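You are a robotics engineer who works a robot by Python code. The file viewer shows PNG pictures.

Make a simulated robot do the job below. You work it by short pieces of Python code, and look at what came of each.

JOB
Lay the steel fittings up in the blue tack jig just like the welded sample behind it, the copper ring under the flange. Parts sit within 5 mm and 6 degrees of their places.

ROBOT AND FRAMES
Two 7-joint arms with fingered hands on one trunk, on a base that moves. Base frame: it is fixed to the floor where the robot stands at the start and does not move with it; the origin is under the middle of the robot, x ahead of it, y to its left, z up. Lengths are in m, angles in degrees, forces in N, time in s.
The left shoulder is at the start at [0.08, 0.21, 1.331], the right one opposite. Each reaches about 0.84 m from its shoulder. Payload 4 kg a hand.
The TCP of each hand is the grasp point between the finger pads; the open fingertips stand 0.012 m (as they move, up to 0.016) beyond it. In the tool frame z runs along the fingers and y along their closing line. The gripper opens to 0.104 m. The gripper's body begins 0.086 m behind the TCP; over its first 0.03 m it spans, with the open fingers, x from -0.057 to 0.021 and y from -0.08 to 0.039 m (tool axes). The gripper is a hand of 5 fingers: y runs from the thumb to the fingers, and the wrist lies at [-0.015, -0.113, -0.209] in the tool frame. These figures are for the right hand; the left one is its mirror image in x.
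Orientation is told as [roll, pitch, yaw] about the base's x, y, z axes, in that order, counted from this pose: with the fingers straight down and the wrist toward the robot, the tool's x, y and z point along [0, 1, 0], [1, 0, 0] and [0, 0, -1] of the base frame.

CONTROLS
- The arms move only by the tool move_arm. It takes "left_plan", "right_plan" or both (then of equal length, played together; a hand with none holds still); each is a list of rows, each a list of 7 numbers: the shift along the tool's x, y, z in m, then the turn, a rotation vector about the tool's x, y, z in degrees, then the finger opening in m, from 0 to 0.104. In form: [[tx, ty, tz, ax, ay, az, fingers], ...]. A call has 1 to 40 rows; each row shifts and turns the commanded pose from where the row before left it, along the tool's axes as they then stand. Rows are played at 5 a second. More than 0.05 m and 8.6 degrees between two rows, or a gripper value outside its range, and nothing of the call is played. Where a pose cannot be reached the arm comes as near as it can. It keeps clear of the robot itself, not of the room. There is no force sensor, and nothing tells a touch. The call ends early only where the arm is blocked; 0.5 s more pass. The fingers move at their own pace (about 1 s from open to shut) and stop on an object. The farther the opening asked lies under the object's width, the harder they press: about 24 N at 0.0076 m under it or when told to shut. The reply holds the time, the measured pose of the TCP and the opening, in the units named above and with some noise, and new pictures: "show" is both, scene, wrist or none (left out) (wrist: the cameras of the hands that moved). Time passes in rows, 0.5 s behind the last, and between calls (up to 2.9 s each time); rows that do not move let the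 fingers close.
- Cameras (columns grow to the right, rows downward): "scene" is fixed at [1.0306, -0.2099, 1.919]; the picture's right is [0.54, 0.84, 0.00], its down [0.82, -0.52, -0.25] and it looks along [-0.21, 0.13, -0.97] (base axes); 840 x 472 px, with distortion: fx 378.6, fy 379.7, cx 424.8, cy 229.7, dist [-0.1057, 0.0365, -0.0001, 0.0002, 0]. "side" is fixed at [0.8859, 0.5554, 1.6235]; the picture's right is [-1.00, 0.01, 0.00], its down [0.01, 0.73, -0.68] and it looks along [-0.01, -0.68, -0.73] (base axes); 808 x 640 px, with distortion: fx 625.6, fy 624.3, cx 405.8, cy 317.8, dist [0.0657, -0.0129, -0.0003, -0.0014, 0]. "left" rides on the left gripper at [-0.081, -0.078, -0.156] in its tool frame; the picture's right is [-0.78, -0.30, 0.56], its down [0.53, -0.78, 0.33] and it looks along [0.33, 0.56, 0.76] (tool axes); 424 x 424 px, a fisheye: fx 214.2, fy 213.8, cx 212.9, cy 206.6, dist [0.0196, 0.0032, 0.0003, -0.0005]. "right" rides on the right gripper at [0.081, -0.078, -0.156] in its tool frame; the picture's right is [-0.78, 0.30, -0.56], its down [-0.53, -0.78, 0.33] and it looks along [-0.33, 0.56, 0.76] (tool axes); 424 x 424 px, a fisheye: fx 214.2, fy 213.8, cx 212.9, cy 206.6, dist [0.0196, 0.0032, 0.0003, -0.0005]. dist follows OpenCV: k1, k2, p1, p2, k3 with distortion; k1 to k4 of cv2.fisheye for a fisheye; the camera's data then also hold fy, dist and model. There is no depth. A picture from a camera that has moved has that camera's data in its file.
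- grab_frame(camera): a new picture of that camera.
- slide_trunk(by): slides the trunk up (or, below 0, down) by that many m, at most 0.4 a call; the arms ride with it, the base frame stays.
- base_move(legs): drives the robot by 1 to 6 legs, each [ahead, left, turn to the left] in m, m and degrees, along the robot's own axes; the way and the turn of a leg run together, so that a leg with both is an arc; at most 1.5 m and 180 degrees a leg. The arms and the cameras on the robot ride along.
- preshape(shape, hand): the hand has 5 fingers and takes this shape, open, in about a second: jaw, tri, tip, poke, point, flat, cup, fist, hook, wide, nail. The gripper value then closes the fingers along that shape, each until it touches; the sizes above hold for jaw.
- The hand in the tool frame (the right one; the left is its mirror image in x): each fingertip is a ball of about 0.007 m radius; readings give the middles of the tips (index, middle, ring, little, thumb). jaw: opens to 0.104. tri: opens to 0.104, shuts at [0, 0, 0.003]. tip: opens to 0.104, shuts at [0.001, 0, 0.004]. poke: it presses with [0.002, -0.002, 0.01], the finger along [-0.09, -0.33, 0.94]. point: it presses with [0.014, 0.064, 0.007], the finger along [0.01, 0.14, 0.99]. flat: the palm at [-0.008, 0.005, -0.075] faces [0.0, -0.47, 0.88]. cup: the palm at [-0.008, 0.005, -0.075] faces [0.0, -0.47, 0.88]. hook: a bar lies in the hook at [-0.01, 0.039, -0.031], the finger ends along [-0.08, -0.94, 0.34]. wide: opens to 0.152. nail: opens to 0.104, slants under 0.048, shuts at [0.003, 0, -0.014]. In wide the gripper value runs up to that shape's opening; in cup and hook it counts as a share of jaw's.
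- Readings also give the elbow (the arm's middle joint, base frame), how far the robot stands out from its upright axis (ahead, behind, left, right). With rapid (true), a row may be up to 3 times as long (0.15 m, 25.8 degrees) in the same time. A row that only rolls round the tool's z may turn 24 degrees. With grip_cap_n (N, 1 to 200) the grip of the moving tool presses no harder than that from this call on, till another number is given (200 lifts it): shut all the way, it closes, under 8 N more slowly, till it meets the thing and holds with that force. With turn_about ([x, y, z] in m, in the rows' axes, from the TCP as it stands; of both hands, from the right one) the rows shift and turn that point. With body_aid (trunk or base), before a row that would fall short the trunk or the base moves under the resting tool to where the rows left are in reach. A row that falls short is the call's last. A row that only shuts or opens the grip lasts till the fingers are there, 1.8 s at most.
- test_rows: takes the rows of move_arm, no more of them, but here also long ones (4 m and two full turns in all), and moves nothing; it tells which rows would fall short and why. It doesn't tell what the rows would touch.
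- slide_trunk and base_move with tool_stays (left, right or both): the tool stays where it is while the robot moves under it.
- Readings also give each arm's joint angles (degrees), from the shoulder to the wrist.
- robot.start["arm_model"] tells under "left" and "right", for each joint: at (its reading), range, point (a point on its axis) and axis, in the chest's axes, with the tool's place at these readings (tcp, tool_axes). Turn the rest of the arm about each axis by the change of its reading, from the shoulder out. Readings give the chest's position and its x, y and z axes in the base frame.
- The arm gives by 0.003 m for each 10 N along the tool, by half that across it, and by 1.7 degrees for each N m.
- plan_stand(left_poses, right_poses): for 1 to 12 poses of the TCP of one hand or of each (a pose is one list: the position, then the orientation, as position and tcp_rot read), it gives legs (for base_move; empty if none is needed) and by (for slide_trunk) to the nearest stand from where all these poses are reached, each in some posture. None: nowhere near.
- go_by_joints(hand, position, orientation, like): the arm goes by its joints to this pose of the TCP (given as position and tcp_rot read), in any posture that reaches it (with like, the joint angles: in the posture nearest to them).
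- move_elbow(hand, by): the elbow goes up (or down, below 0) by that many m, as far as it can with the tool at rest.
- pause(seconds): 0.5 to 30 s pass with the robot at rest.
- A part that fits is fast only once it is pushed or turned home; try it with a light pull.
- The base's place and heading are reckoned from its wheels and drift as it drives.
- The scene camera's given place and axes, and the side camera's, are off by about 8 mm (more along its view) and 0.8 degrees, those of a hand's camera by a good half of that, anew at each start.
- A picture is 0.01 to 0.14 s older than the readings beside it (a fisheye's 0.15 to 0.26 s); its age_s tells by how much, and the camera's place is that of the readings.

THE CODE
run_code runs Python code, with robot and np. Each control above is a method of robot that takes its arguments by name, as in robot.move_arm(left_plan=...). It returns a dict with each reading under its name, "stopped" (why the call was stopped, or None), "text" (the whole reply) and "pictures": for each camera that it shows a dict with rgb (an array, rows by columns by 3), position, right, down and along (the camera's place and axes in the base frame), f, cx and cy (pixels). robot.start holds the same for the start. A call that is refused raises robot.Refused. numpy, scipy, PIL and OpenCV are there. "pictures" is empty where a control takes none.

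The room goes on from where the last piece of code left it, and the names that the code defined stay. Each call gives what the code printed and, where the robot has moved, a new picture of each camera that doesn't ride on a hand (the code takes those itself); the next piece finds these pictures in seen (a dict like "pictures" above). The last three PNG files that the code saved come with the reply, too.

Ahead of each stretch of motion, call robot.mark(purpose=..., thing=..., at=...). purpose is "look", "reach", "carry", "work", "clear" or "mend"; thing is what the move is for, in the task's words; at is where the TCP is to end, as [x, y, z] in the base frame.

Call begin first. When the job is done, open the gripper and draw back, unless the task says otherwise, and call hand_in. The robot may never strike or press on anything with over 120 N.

Request:
begin()

```text
The code runs in /workdir/runs/start0.
t: 0.0
left_position: [0.5322, 0.1304, 1.161]
left_tcp_rot: [0.0, 0.1, 0.0]
left_opening: 0.1037
left_shape: jaw
left_fingertips: [[-0.0057, 0.0581, 0.0041], [0.0107, 0.0596, 0.0037], [0.0279, 0.0606, -0.0004], [0.0424, 0.0573, -0.0181], [0.0002, -0.0592, 0.0015]]
left_joint angles: [-17.8, 45.8, 9.0, 102.6, -12.8, -110.3, 0.8]
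left_elbow: [0.2741, 0.1445, 1.1087]
right_position: [0.4262, -0.2286, 1.119]
right_tcp_rot: [0.0, 0.0, 0.0]
right_opening: 0.1035
right_shape: jaw
right_fingertips: [[0.0057, 0.0581, 0.003], [-0.0111, 0.0592, 0.0041], [-0.0281, 0.0583, -0.0003], [-0.0434, 0.0574, -0.0194], [0.0008, -0.0588, 0.0019]]
right_joint angles: [17.8, 26.4, -10.9, 126.8, 9.6, -115.4, 0.6]
right_elbow: [0.1911, -0.2497, 1.0516]
trunk travel left (down, up): [-0.706, 0.134]
robot x, y, heading: [-0.0015, 0.0017, -0.1]
stands out: [0.608, 0.27, 0.291, 0.301]
chest position: [0.0029, -0.0007, 1.3319]
chest axes: [[1.0, 0.0, -0.0025], [0.0, 1.0, 0.0004], [0.0025, -0.0004, 1.0]]
at 0 s; pictures: scene, side
```

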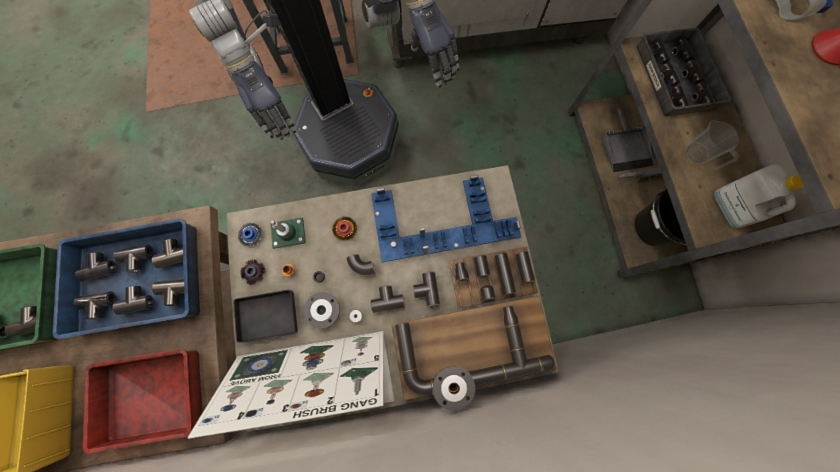

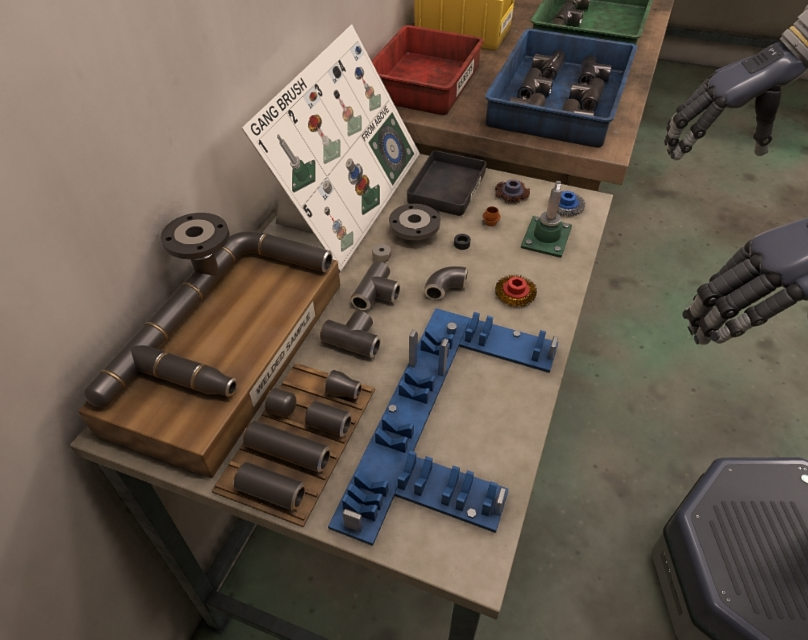

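```python
import cv2, json
from PIL import Image
print(robot.start.keys())
P=robot.start['pictures']
for k,v in P.items():
    print(k,{a:(b if a!='rgb' else b.shape) for a,b in v.items()})
def crop(img,x0,y0,x1,y1,s,name):
    c=cv2.resize(img[y0:y1,x0:x1],None,fx=s,fy=s,interpolation=cv2.INTER_CUBIC)
    Image.fromarray(c).save(name)
crop(P['scene']['rgb'],290,150,570,420,4,'a.png')
crop(P['side']['rgb'],70,190,330,490,4,'b.png')
crop(P['side']['rgb'],200,230,580,560,3.2,'c.png')
print(robot.start['arm_model'])
print(robot.start['text'])
```

```text
dict_keys(['stopped', 'text', 't', 'left_position', 'left_tcp_rot', 'left_opening', 'left_shape', 'left_fingertips', 'left_joint angles', 'left_elbow', 'right_position', 'right_tcp_rot', 'right_opening', 'right_shape', 'right_fingertips', 'right_joint angles', 'right_elbow', 'trunk travel left (down, up)', 'robot x, y, heading', 'stands out', 'chest position', 'chest axes', 'pictures', 'arm_model'])
scene {'position': array([ 1.0306, -0.2099,  1.919 ]), 'right': array([0.539 , 0.8423, 0.    ]), 'down': array([ 0.8161, -0.5222, -0.2474]), 'along': array([-0.2084,  0.1334, -0.9689]), 'f': 378.6, 'cx': 424.8, 'cy': 229.7, 'fy': 379.7, 'dist': array([-1.057e-01,  3.650e-02, -1.000e-04,  2.000e-04,  0.000e+00]), 'model': 'radial', 'age_s': 0.017, 'rgb': (472, 840, 3)}
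right {'position': array([ 0.3499, -0.1477,  1.2739]), 'right': array([ 0.2962, -0.7762,  0.5566]), 'down': array([-0.7768, -0.5348, -0.3325]), 'along': array([ 0.5557, -0.3338, -0.7614]), 'f': 214.2, 'cx': 212.9, 'cy': 206.6, 'fy': 213.8, 'dist': array([ 0.0196,  0.0032,  0.0003, -0.0005]), 'model': 'fisheye', 'age_s': 0.26, 'rgb': (424, 424, 3)}
left {'position': array([0.4558, 0.0494, 1.3166]), 'right': array([-0.2969, -0.7755, -0.5571]), 'down': array([-0.7774,  0.5351, -0.3307]), 'along': array([ 0.5546,  0.3349, -0.7617]), 'f': 214.2, 'cx': 212.9, 'cy': 206.6, 'fy': 213.8, 'dist': array([ 0.0196,  0.0032,  0.0003, -0.0005]), 'model': 'fisheye', 'age_s': 0.194, 'rgb': (424, 424, 3)}
side {'position': array([0.8859, 0.5554, 1.6235]), 'right': array([-0.9999,  0.0125,  0.    ]), 'down': array([ 0.0092,  0.7349, -0.6781]), 'along': array([-0.0085, -0.6781, -0.7349]), 'f': 625.6, 'cx': 405.8, 'cy': 317.8, 'fy': 624.3, 'dist': array([ 0.0657, -0.0129, -0.0003, -0.0014,  0.    ]), 'model': 'radial', 'age_s': 0.03, 'rgb': (640, 808, 3)}
{'left': {'at': [-17.77, 45.75, 8.95, 102.59, -12.84, -110.35, 0.8], 'range': [[-107.0, 107.0], [-66.0, 124.0], [-147.0, 147.0], [2.0, 147.0], [-164.0, 164.0], [-115.0, 115.0], [-172.0, 172.0]], 'point': [[0.0765, 0.2106, 0.0702], [0.0767, 0.2105, 0.0002], [0.1383, 0.1908, -0.0624], [0.2678, 0.1461, -0.2228], [0.3029, 0.1494, -0.1313], [0.4123, 0.1469, 0.0409], [0.4546, 0.1468, -0.0148]], 'axis': [[-0.0025, 0.0004, 1.0], [-0.3051, -0.9523, -0.0004], [-0.6839, 0.2189, 0.696], [-0.1983, -0.9738, 0.1114], [-0.5362, 0.0127, -0.844], [-0.0111, -0.9999, -0.008], [-0.6049, 0.0003, 0.7963]], 'slides': [False, False, False, False, False, False, False], 'tcp': [0.5266, 0.1318, -0.1678], 'tool_axes': [[-0.0001, 1.0, -0.0005], [1.0, 0.0001, 0.0039], [0.0039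, -0.0005, -1.0]]}, 'right': {'at': [17.79, 26.43, -10.86, 126.82, 9.62, -115.38, 0.65], 'range': [[-107.0, 107.0], [-66.0, 124.0], [-147.0, 147.0], [2.0, 147.0], [-164.0, 164.0], [-115.0, 115.0], [-172.0, 172.0]], 'point': [[0.0765, -0.2094, 0.0704], [0.0767, -0.2095, 0.0004], [0.1151, -0.2217, -0.0801], [0.1867, -0.2486, -0.2767], [0.2133, -0.2443, -0.1824], [0.3072, -0.2422, -0.0013], [0.3495, -0.2422, -0.0571]], 'axis': [[0.0025, -0.0004, -1.0], [-0.3055, -0.9522, -0.0004], [0.4261, -0.1363, -0.8944], [-0.1395, -0.9867, 0.084], [0.4602, 0.0105, 0.8878], [0.009, -0.9999, 0.0071], [0.6049, -0.0002, -0.7963]], 'slides': [False, False, False, False, False, False, False], 'tcp': [0.4214, -0.2272, -0.2101], 'tool_axes': [[0.0, 1.0, -0.0003], [1.0, 0.0, 0.0039], [0.0039, -0.0003, -1.0]]}}
t: 0.0
left_position: [0.5322, 0.1304, 1.161]
left_tcp_rot: [0.0, 0.1, 0.0]
left_opening: 0.1037
left_shape: jaw
left_fingertips: [[-0.0057, 0.0581, 0.0041], [0.0107, 0.0596, 0.0037], [0.0279, 0.0606, -0.0004], [0.0424, 0.0573, -0.0181], [0.0002, -0.0592, 0.0015]]
left_joint angles: [-17.8, 45.8, 9.0, 102.6, -12.8, -110.3, 0.8]
left_elbow: [0.2741, 0.1445, 1.1087]
right_position: [0.4262, -0.2286, 1.119]
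right_tcp_rot: [0.0, 0.0, 0.0]
right_opening: 0.1035
right_shape: jaw
right_fingertips: [[0.0057, 0.0581, 0.003], [-0.0111, 0.0592, 0.0041], [-0.0281, 0.0583, -0.0003], [-0.0434, 0.0574, -0.0194], [0.0008, -0.0588, 0.0019]]
right_joint angles: [17.8, 26.4, -10.9, 126.8, 9.6, -115.4, 0.6]
right_elbow: [0.1911, -0.2497, 1.0516]
trunk travel left (down, up): [-0.706, 0.134]
robot x, y, heading: [-0.0015, 0.0017, -0.1]
stands out: [0.608, 0.27, 0.291, 0.301]
chest position: [0.0029, -0.0007, 1.3319]
chest axes: [[1.0, 0.0, -0.0025], [0.0, 1.0, 0.0004], [0.0025, -0.0004, 1.0]]
at 0 s; pictures: a.png, b.png, c.png
```

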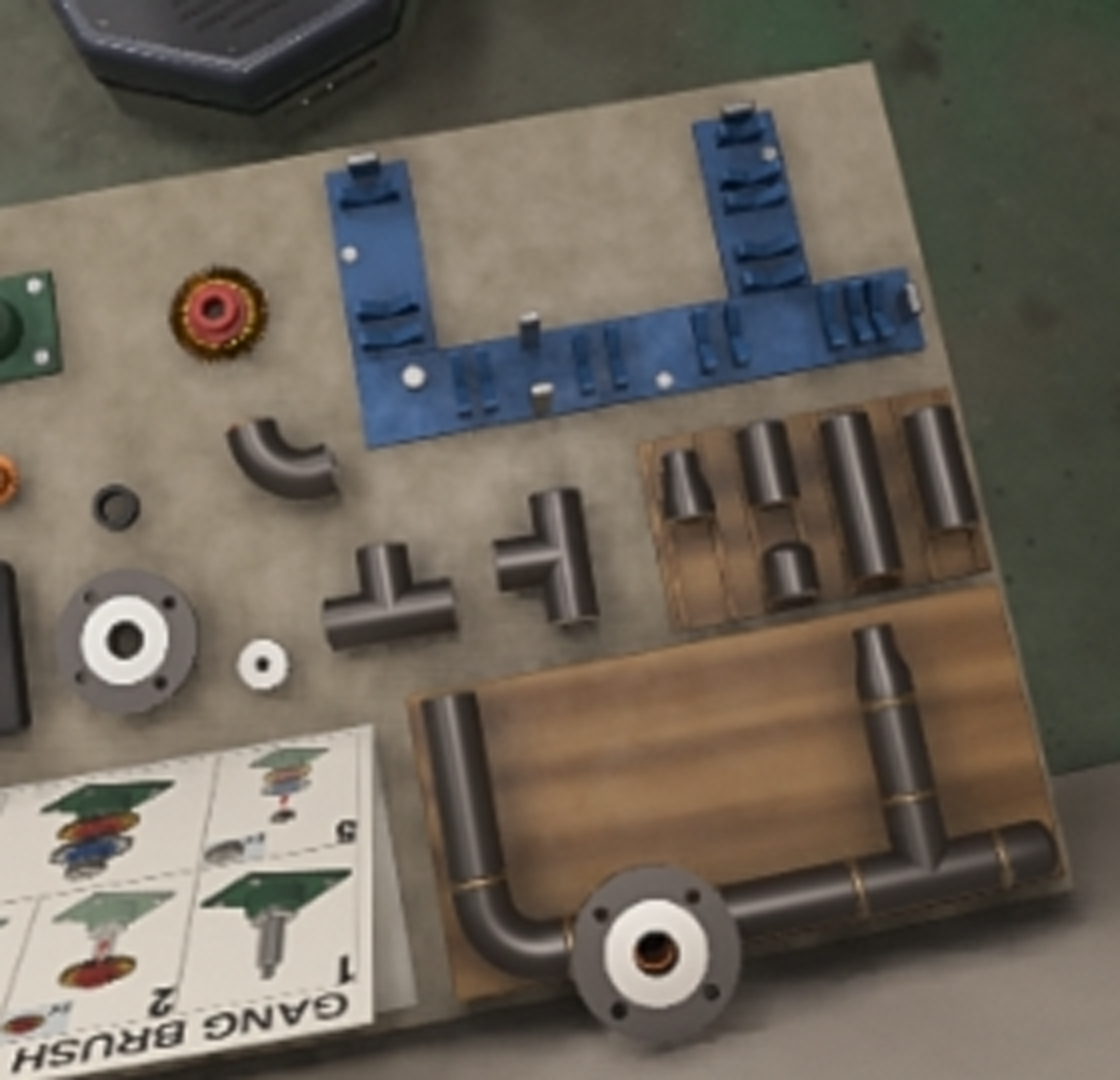

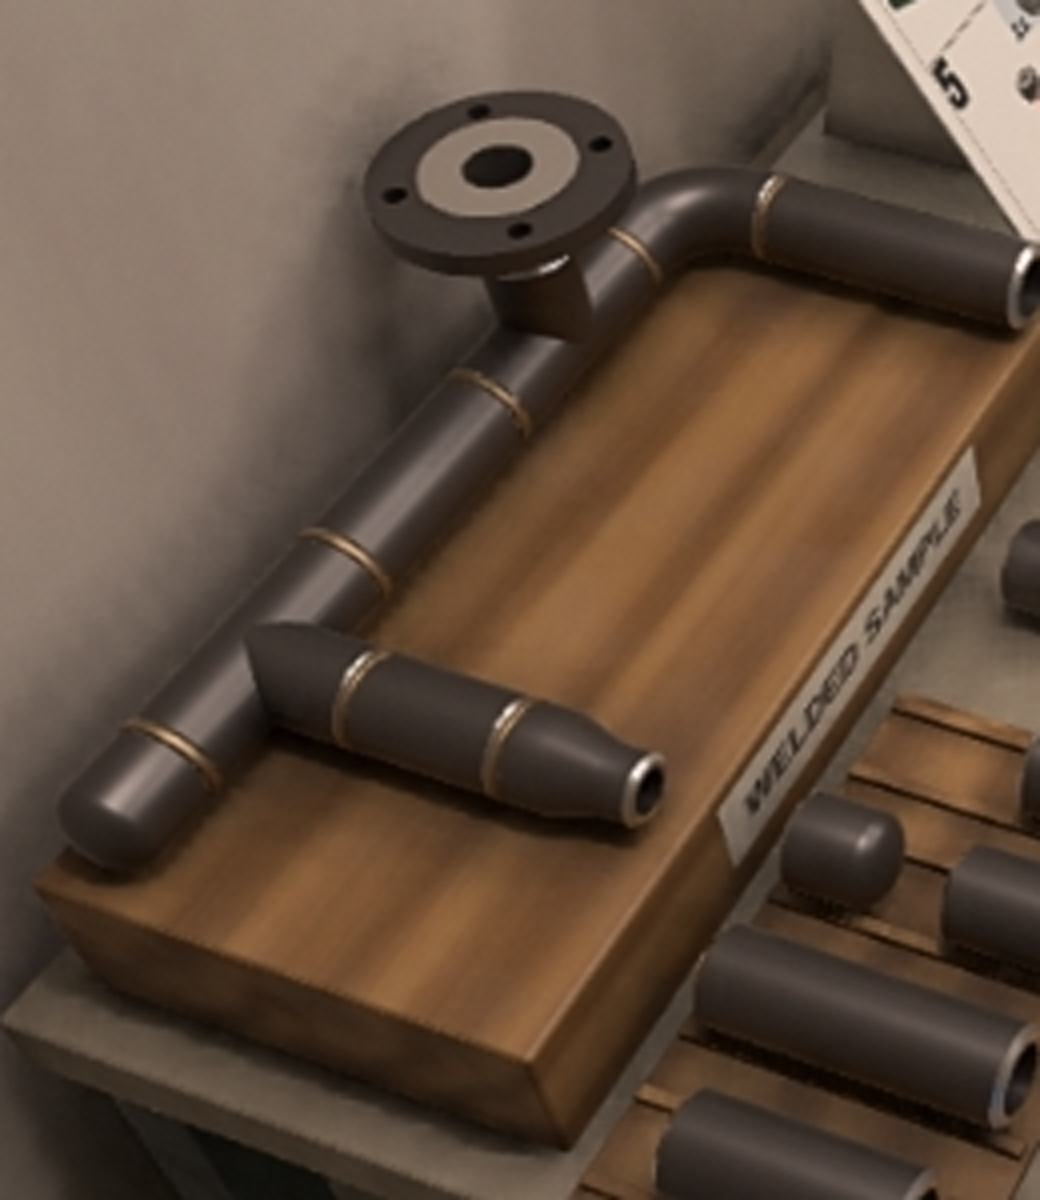

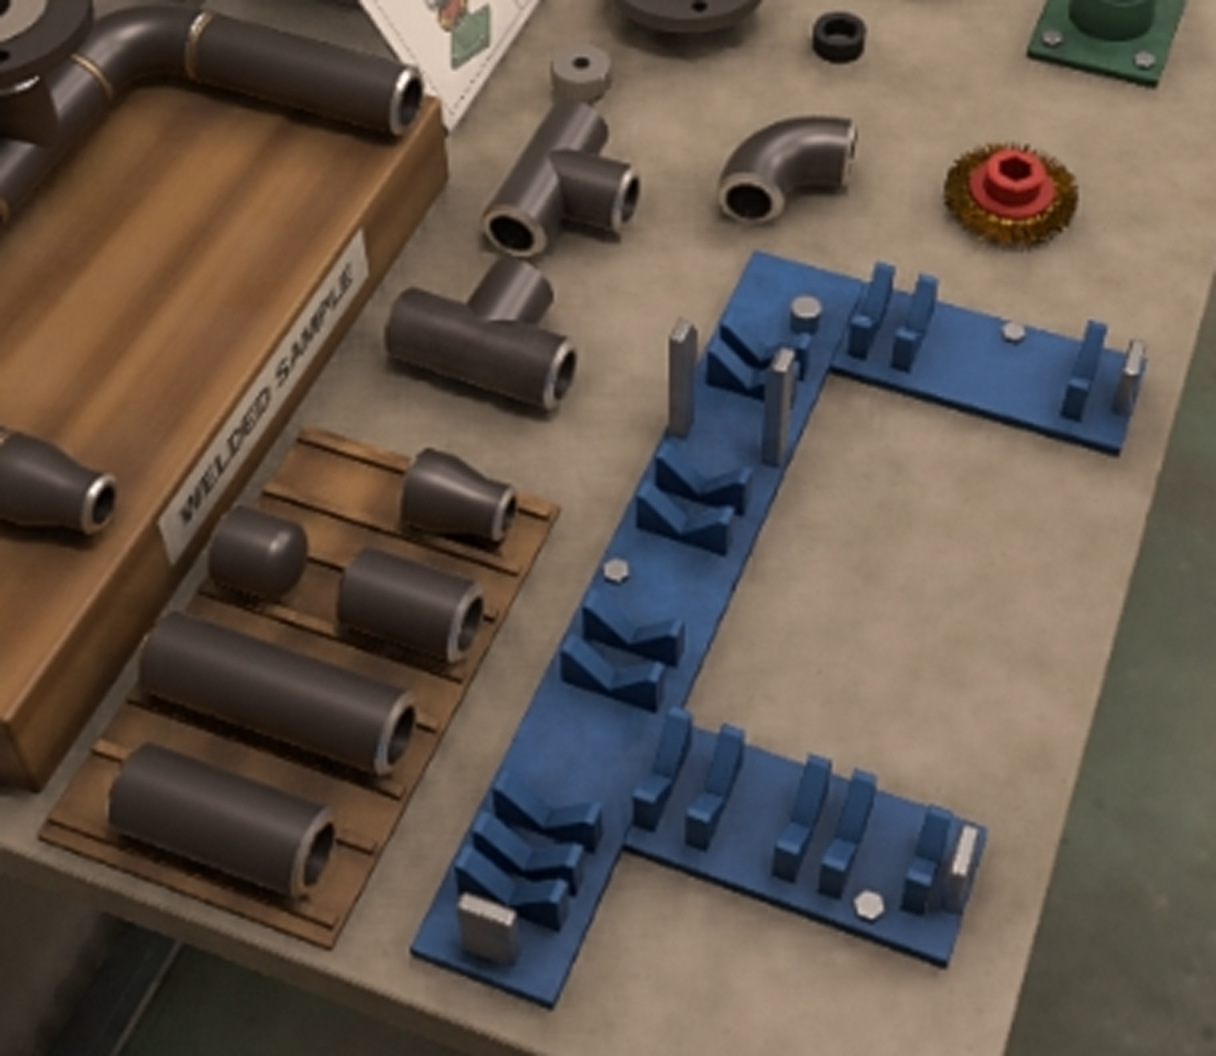

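```python
import time
def avg(cam,n=8):
    ims=[];
    for i in range(n):
        r=robot.grab_frame(camera=cam)
        p=r['pictures'][cam]
        ims.append(p['rgb'].astype(np.float32))
    q=dict(p); q['rgb']=np.clip(np.mean(ims,0),0,255).astype(np.uint8); q['f32']=np.mean(ims,0)
    return q,r
S0,r=avg('scene',12); D0,r=avg('side',12)
print(r['text'])
L0,_=avg('left',3); R0,_=avg('right',3)
Image.fromarray(np.hstack([cv2.resize(L0['rgb'],None,fx=2,fy=2,interpolation=cv2.INTER_CUBIC),cv2.resize(R0['rgb'],None,fx=2,fy=2,interpolation=cv2.INTER_CUBIC)])).save('a.png')
crop(S0['rgb'],225,200,400,350,7,'b.png')
crop(D0['rgb'],360,160,600,320,5,'c.png')
```

```text
taken
at 0 s; pictures: a.png, b.png, c.png
```

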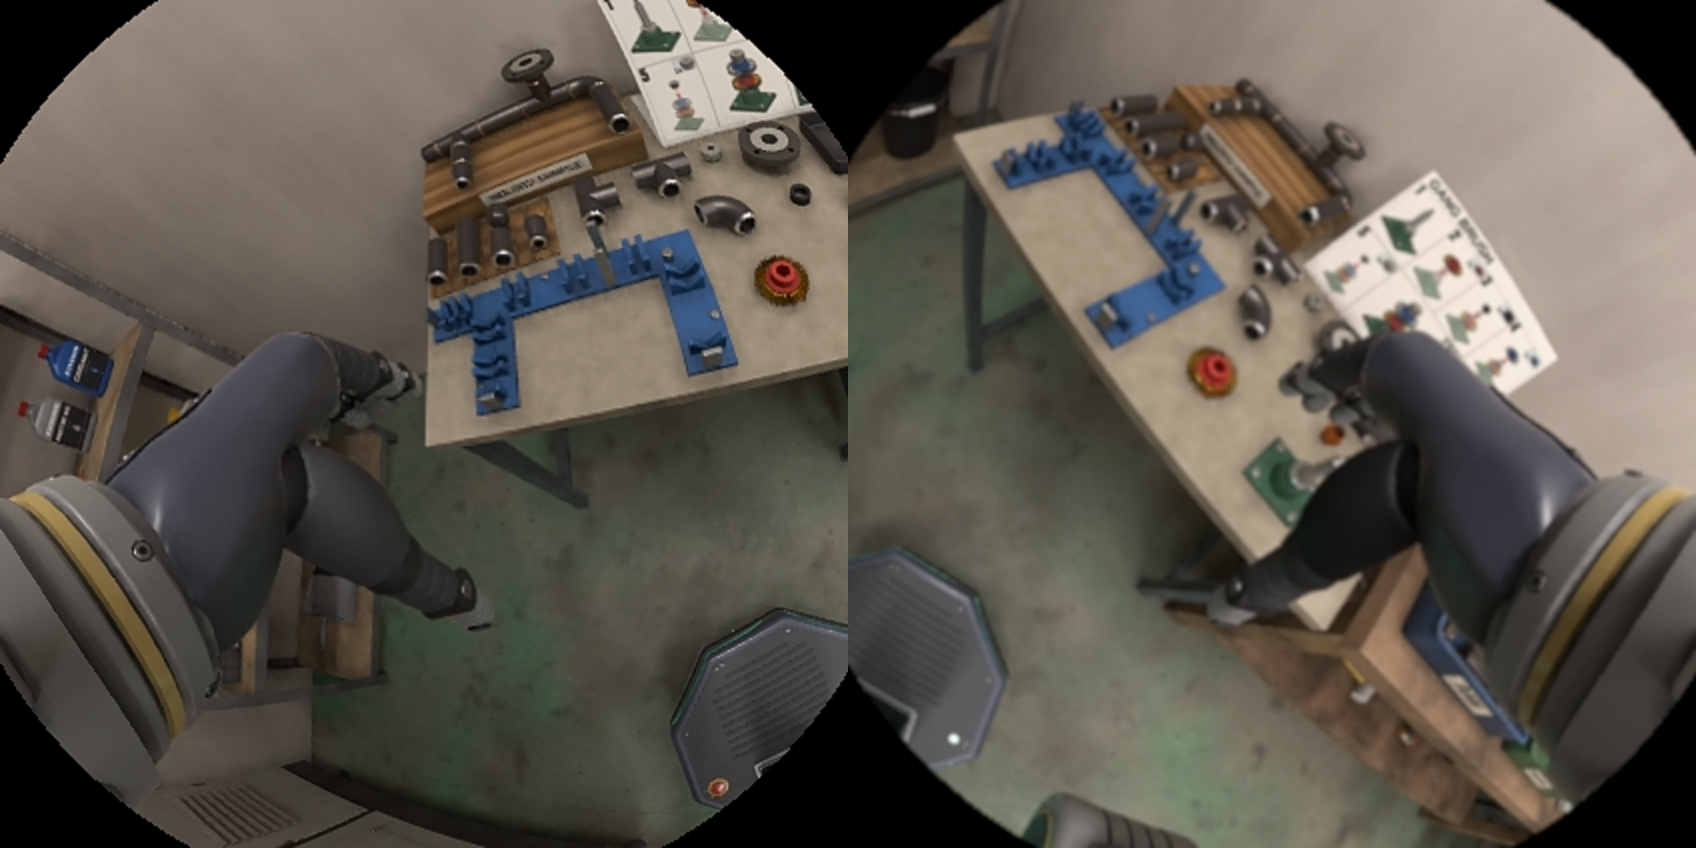

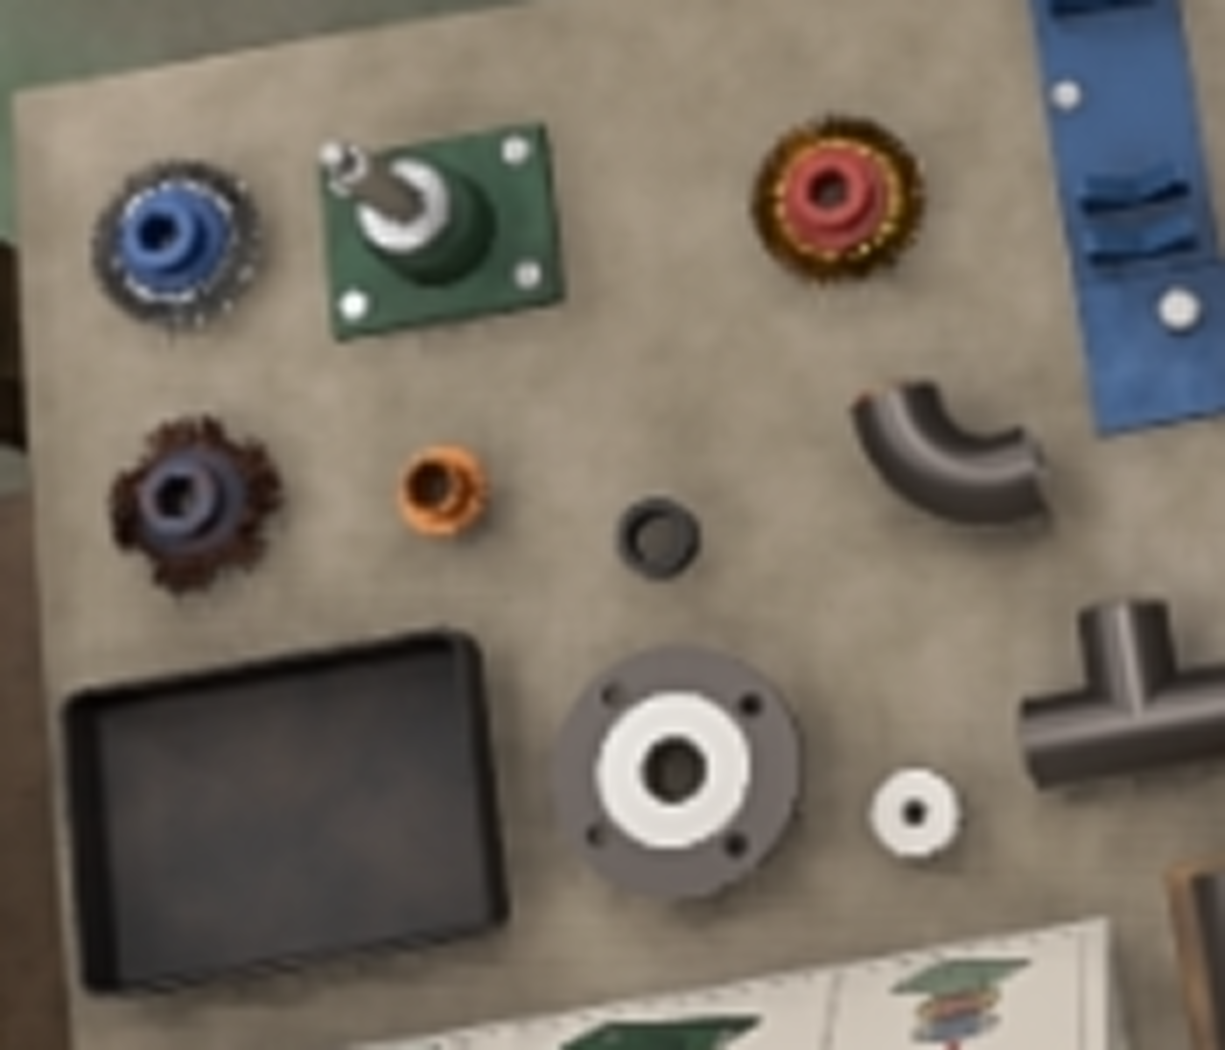

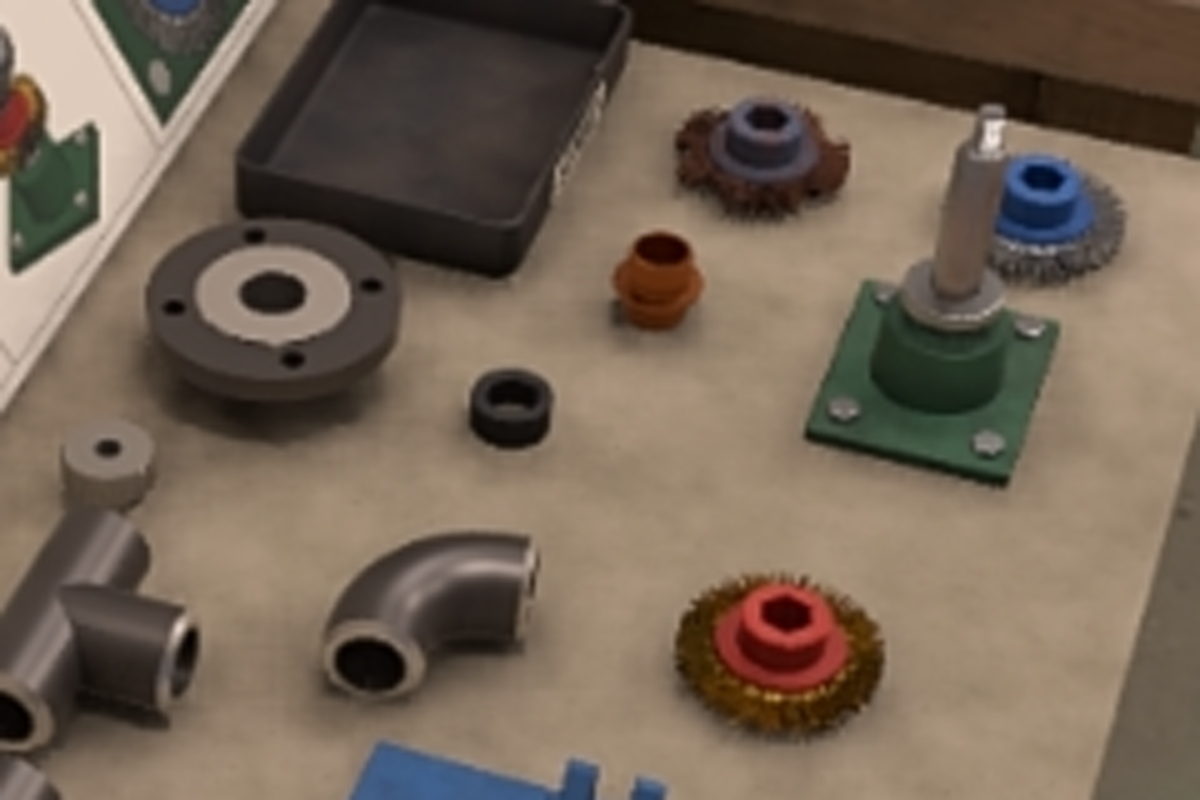

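```python
from scipy.spatial.transform import Rotation as Rot
from scipy.optimize import least_squares
def camR(c): return np.array([c['right'],c['down'],c['along']])
def proj(c,X):
    X=np.atleast_2d(np.array(X,float)); q=(X-c['position'])@camR(c).T
    d=c['dist']
    if c['model']=='fisheye':
        r=np.hypot(q[:,0],q[:,1]); th=np.arctan2(r,q[:,2]); td=th*(1+d[0]*th**2+d[1]*th**4+d[2]*th**6+d[3]*th**8)
        x=q[:,0]/r*td; y=q[:,1]/r*td
    else:
        a=q[:,0]/q[:,2]; b=q[:,1]/q[:,2]; r2=a*a+b*b; k=1+d[0]*r2+d[1]*r2**2+d[4]*r2**3
        x=a*k+2*d[2]*a*b+d[3]*(r2+2*a*a); y=b*k+d[2]*(r2+2*b*b)+2*d[3]*a*b
    return np.c_[c['f']*x+c['cx'],c['fy']*y+c['cy']]
def ray(c,uv):
    uv=np.atleast_2d(np.array(uv,float)); x=(uv[:,0]-c['cx'])/c['f']; y=(uv[:,1]-c['cy'])/c['fy']; d=c['dist']
    if c['model']=='fisheye':
        td=np.hypot(x,y); th=td.copy()
        for i in range(20): th=td/(1+d[0]*th**2+d[1]*th**4+d[2]*th**6+d[3]*th**8)
        q=np.c_[np.sin(th)*x/td,np.sin(th)*y/td,np.cos(th)]
    else:
        a=x.copy();b=y.copy()
        for i in range(30):
            r2=a*a+b*b;k=1+d[0]*r2+d[1]*r2**2+d[4]*r2**3
            a=(x-2*d[2]*a*b-d[3]*(r2+2*a*a))/k; b=(y-d[2]*(r2+2*b*b)-2*d[3]*a*b)/k
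        q=np.c_[a,b,np.ones_like(a)]
    v=q@camR(c); return v/np.linalg.norm(v,axis=1)[:,None]
def onz(c,uv,z):
    v=ray(c,uv); t=(z-c['position'][2])/v[:,2]; return c['position']+v*t[:,None]
def tri(obs):
    A=np.zeros((3,3));b=np.zeros(3)
    for c,uv in obs:
        v=ray(c,uv)[0];M=np.eye(3)-np.outer(v,v);A+=M;b+=M@c['position']
    X=np.linalg.solve(A,b); return X,[np.round(proj(c,X)[0]-uv,1) for c,uv in obs]
def zoom(c,x0,y0,x1,y1,s,name=None,pts=None,grid=10,gam=1.0,lines=None):
    img=c['rgb']
    if gam!=1: img=(255*(img/255.)**gam).astype(np.uint8)
    z=cv2.resize(img[y0:y1,x0:x1],None,fx=s,fy=s,interpolation=cv2.INTER_CUBIC).copy()
    f=lambda p:(int(round((p[0]-x0+.5)*s-.5)),int(round((p[1]-y0+.5)*s-.5)))
    if grid:
        for x in range((x0//grid+1)*grid,x1,grid):
            u=f((x,0))[0]; cv2.line(z,(u,0),(u,8),(255,255,0),1); cv2.putText(z,str(x),(u-12,20),0,0.38,(255,255,0),1)
            for y in range((y0//grid+1)*grid,y1,grid):
                cv2.circle(z,f((x,y)),1,(255,255,0),-1)
        for y in range((y0//grid+1)*grid,y1,grid):
            v=f((0,y))[1]; cv2.line(z,(0,v),(8,v),(255,255,0),1); cv2.putText(z,str(y),(10,v+4),0,0.38,(255,255,0),1)
    if pts is not None:
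        for p in pts: cv2.drawMarker(z,f(p),(255,0,0),cv2.MARKER_CROSS,9,1)
    if lines is not None:
        for L in lines:
            q=np.array([f(p) for p in proj(c,L)],np.int32); cv2.polylines(z,[q],False,(0,255,0),1,cv2.LINE_AA)
    if name: Image.fromarray(z).save(name)
    return z
zoom(S0,360,160,540,275,8,'a.png')
zoom(D0,390,295,570,405,8,'b.png')
zoom(D0,320,410,520,555,7,'c.png')
```

```text
at 0 s; pictures: a.png, b.png, c.png
```

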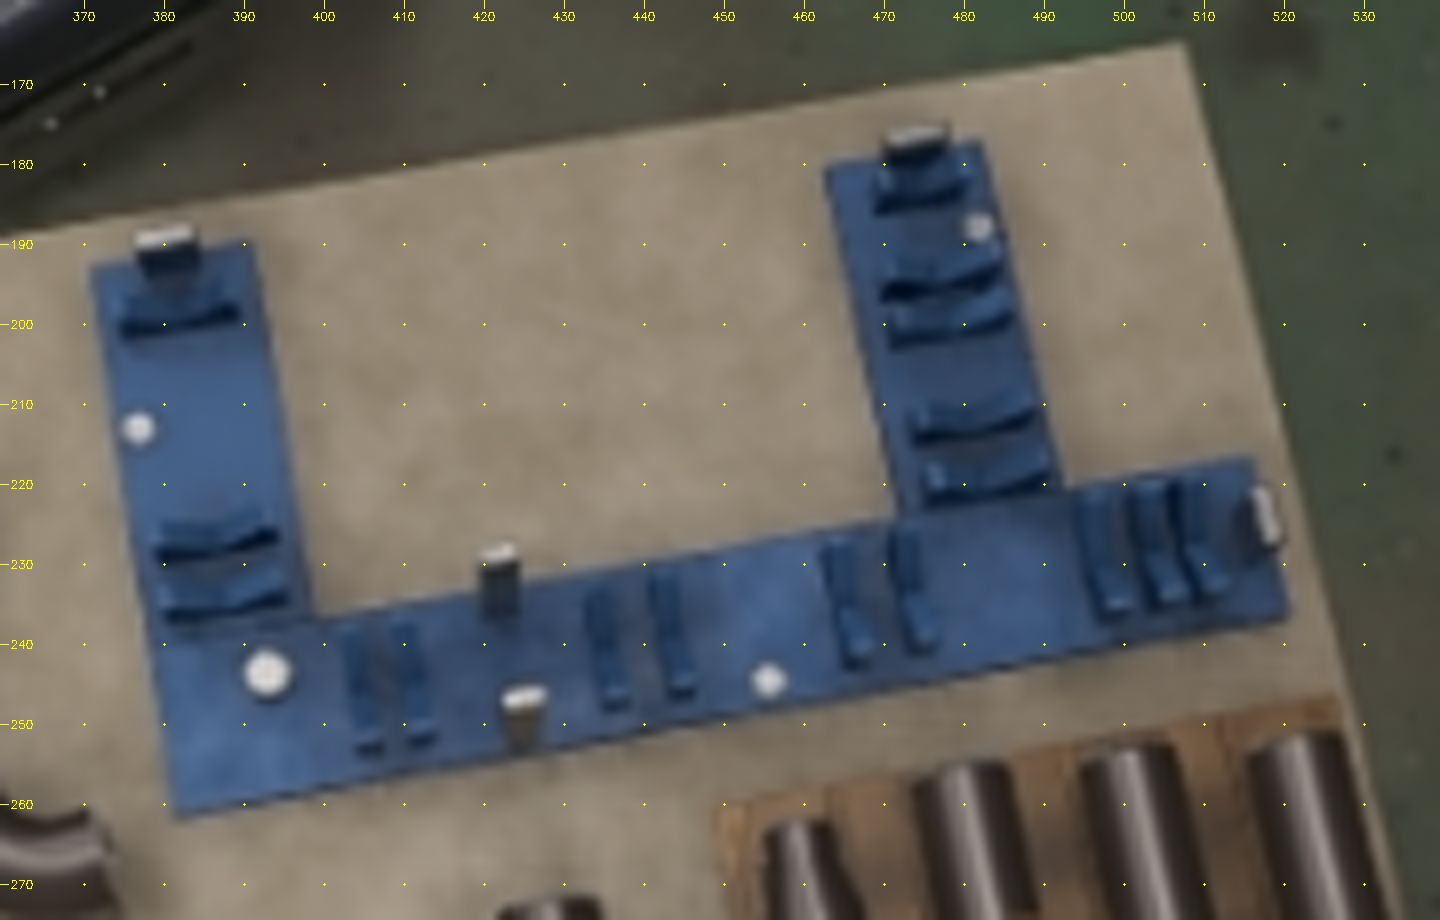

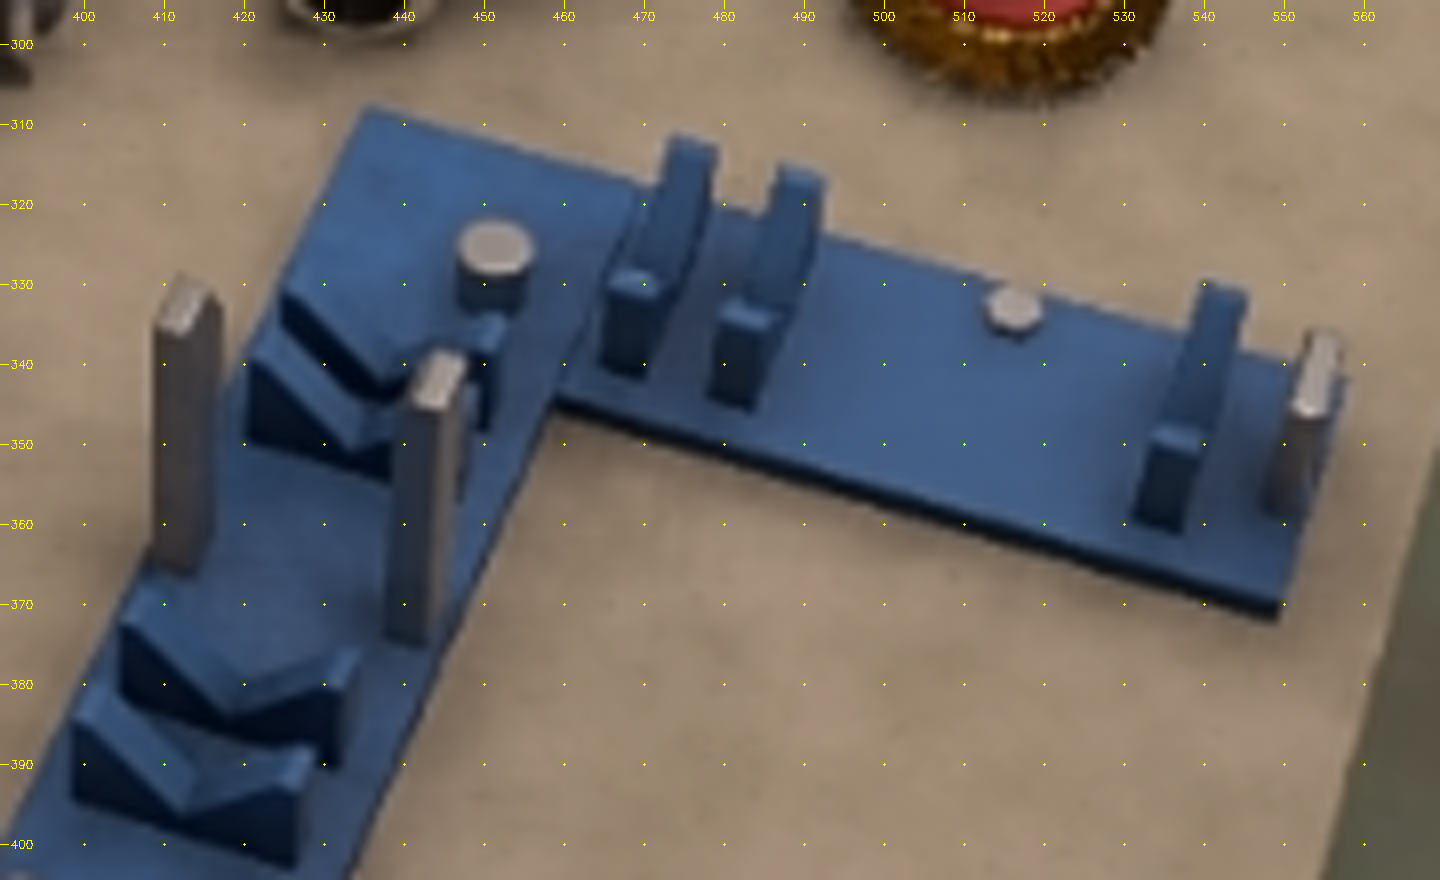

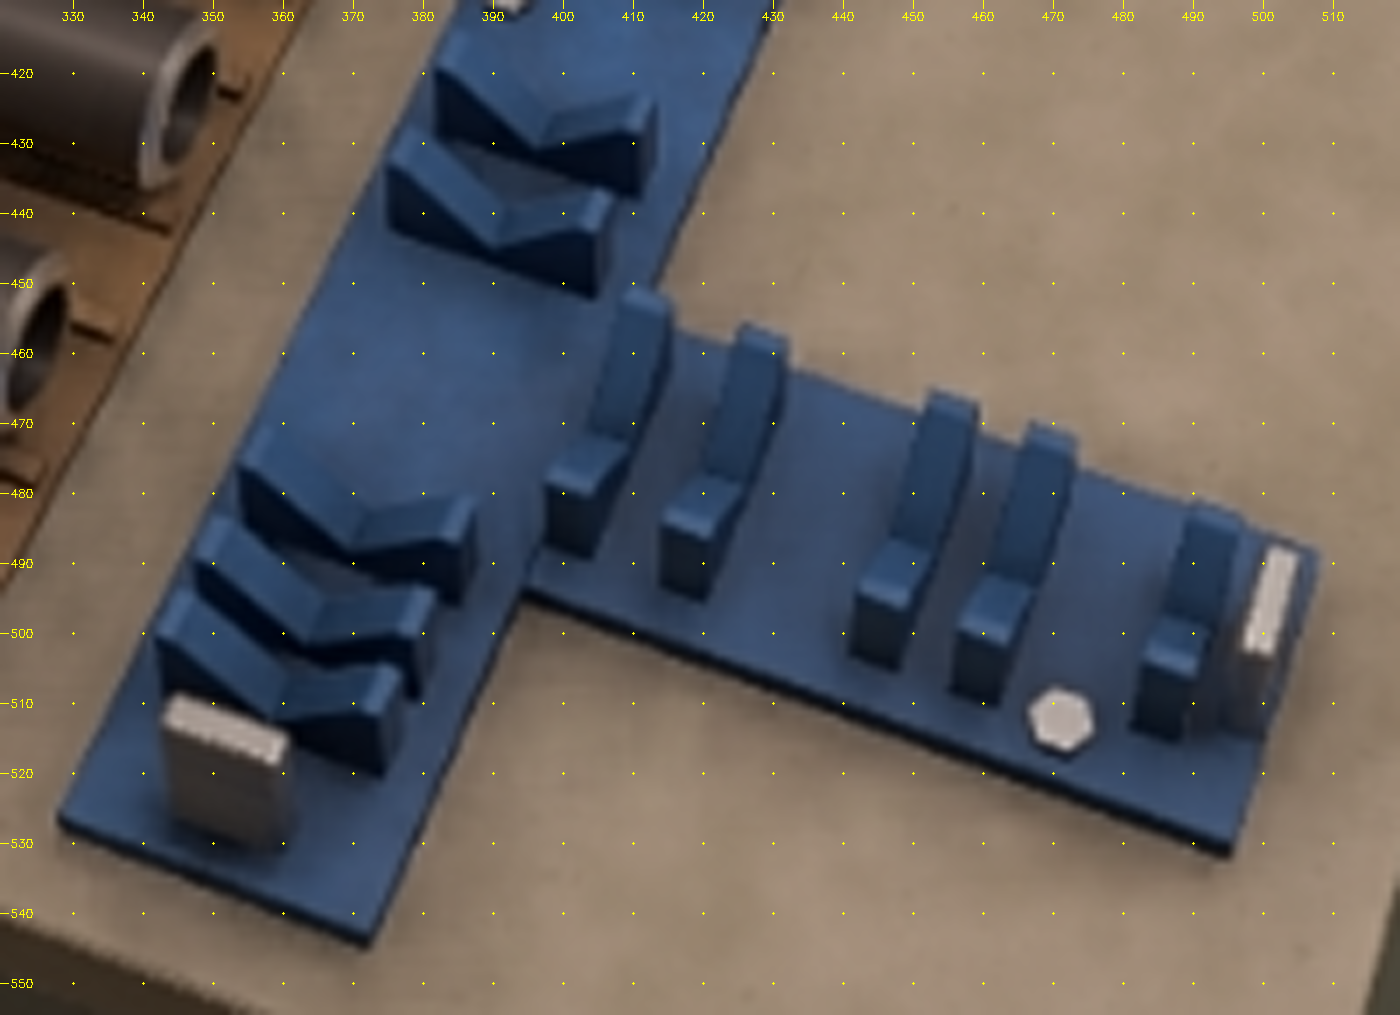

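```python
L0,_=avg('left',10); R0,_=avg('right',10)
zoom(L0,205,10,424,230,6,'a.png')
zoom(R0,45,35,275,275,5,'b.png')
def toolR(rpy):
    R0_=np.array([[0,1,0],[1,0,0],[0,0,-1.]]).T
    return Rot.from_euler('xyz',rpy,degrees=True).as_matrix()@R0_
def tips(r,h):
    return np.array(r[h+'_position'])+np.array(r[h+'_fingertips'])@toolR(r[h+'_tcp_rot']).T
st=robot.start
T=np.vstack([tips(st,'left'),tips(st,'right')])
a=zoom(D0,650,100,808,360,4,None,pts=proj(D0,T))
b=zoom(S0,230,0,480,160,4,None,pts=proj(S0,T))
W=np.zeros((1040,a.shape[1]+b.shape[1],3),np.uint8);W[:,:a.shape[1]]=a;W[:b.shape[0],a.shape[1]:]=b
Image.fromarray(W).save('c.png')
```

```text
at 0 s; pictures: a.png, b.png, c.png
```

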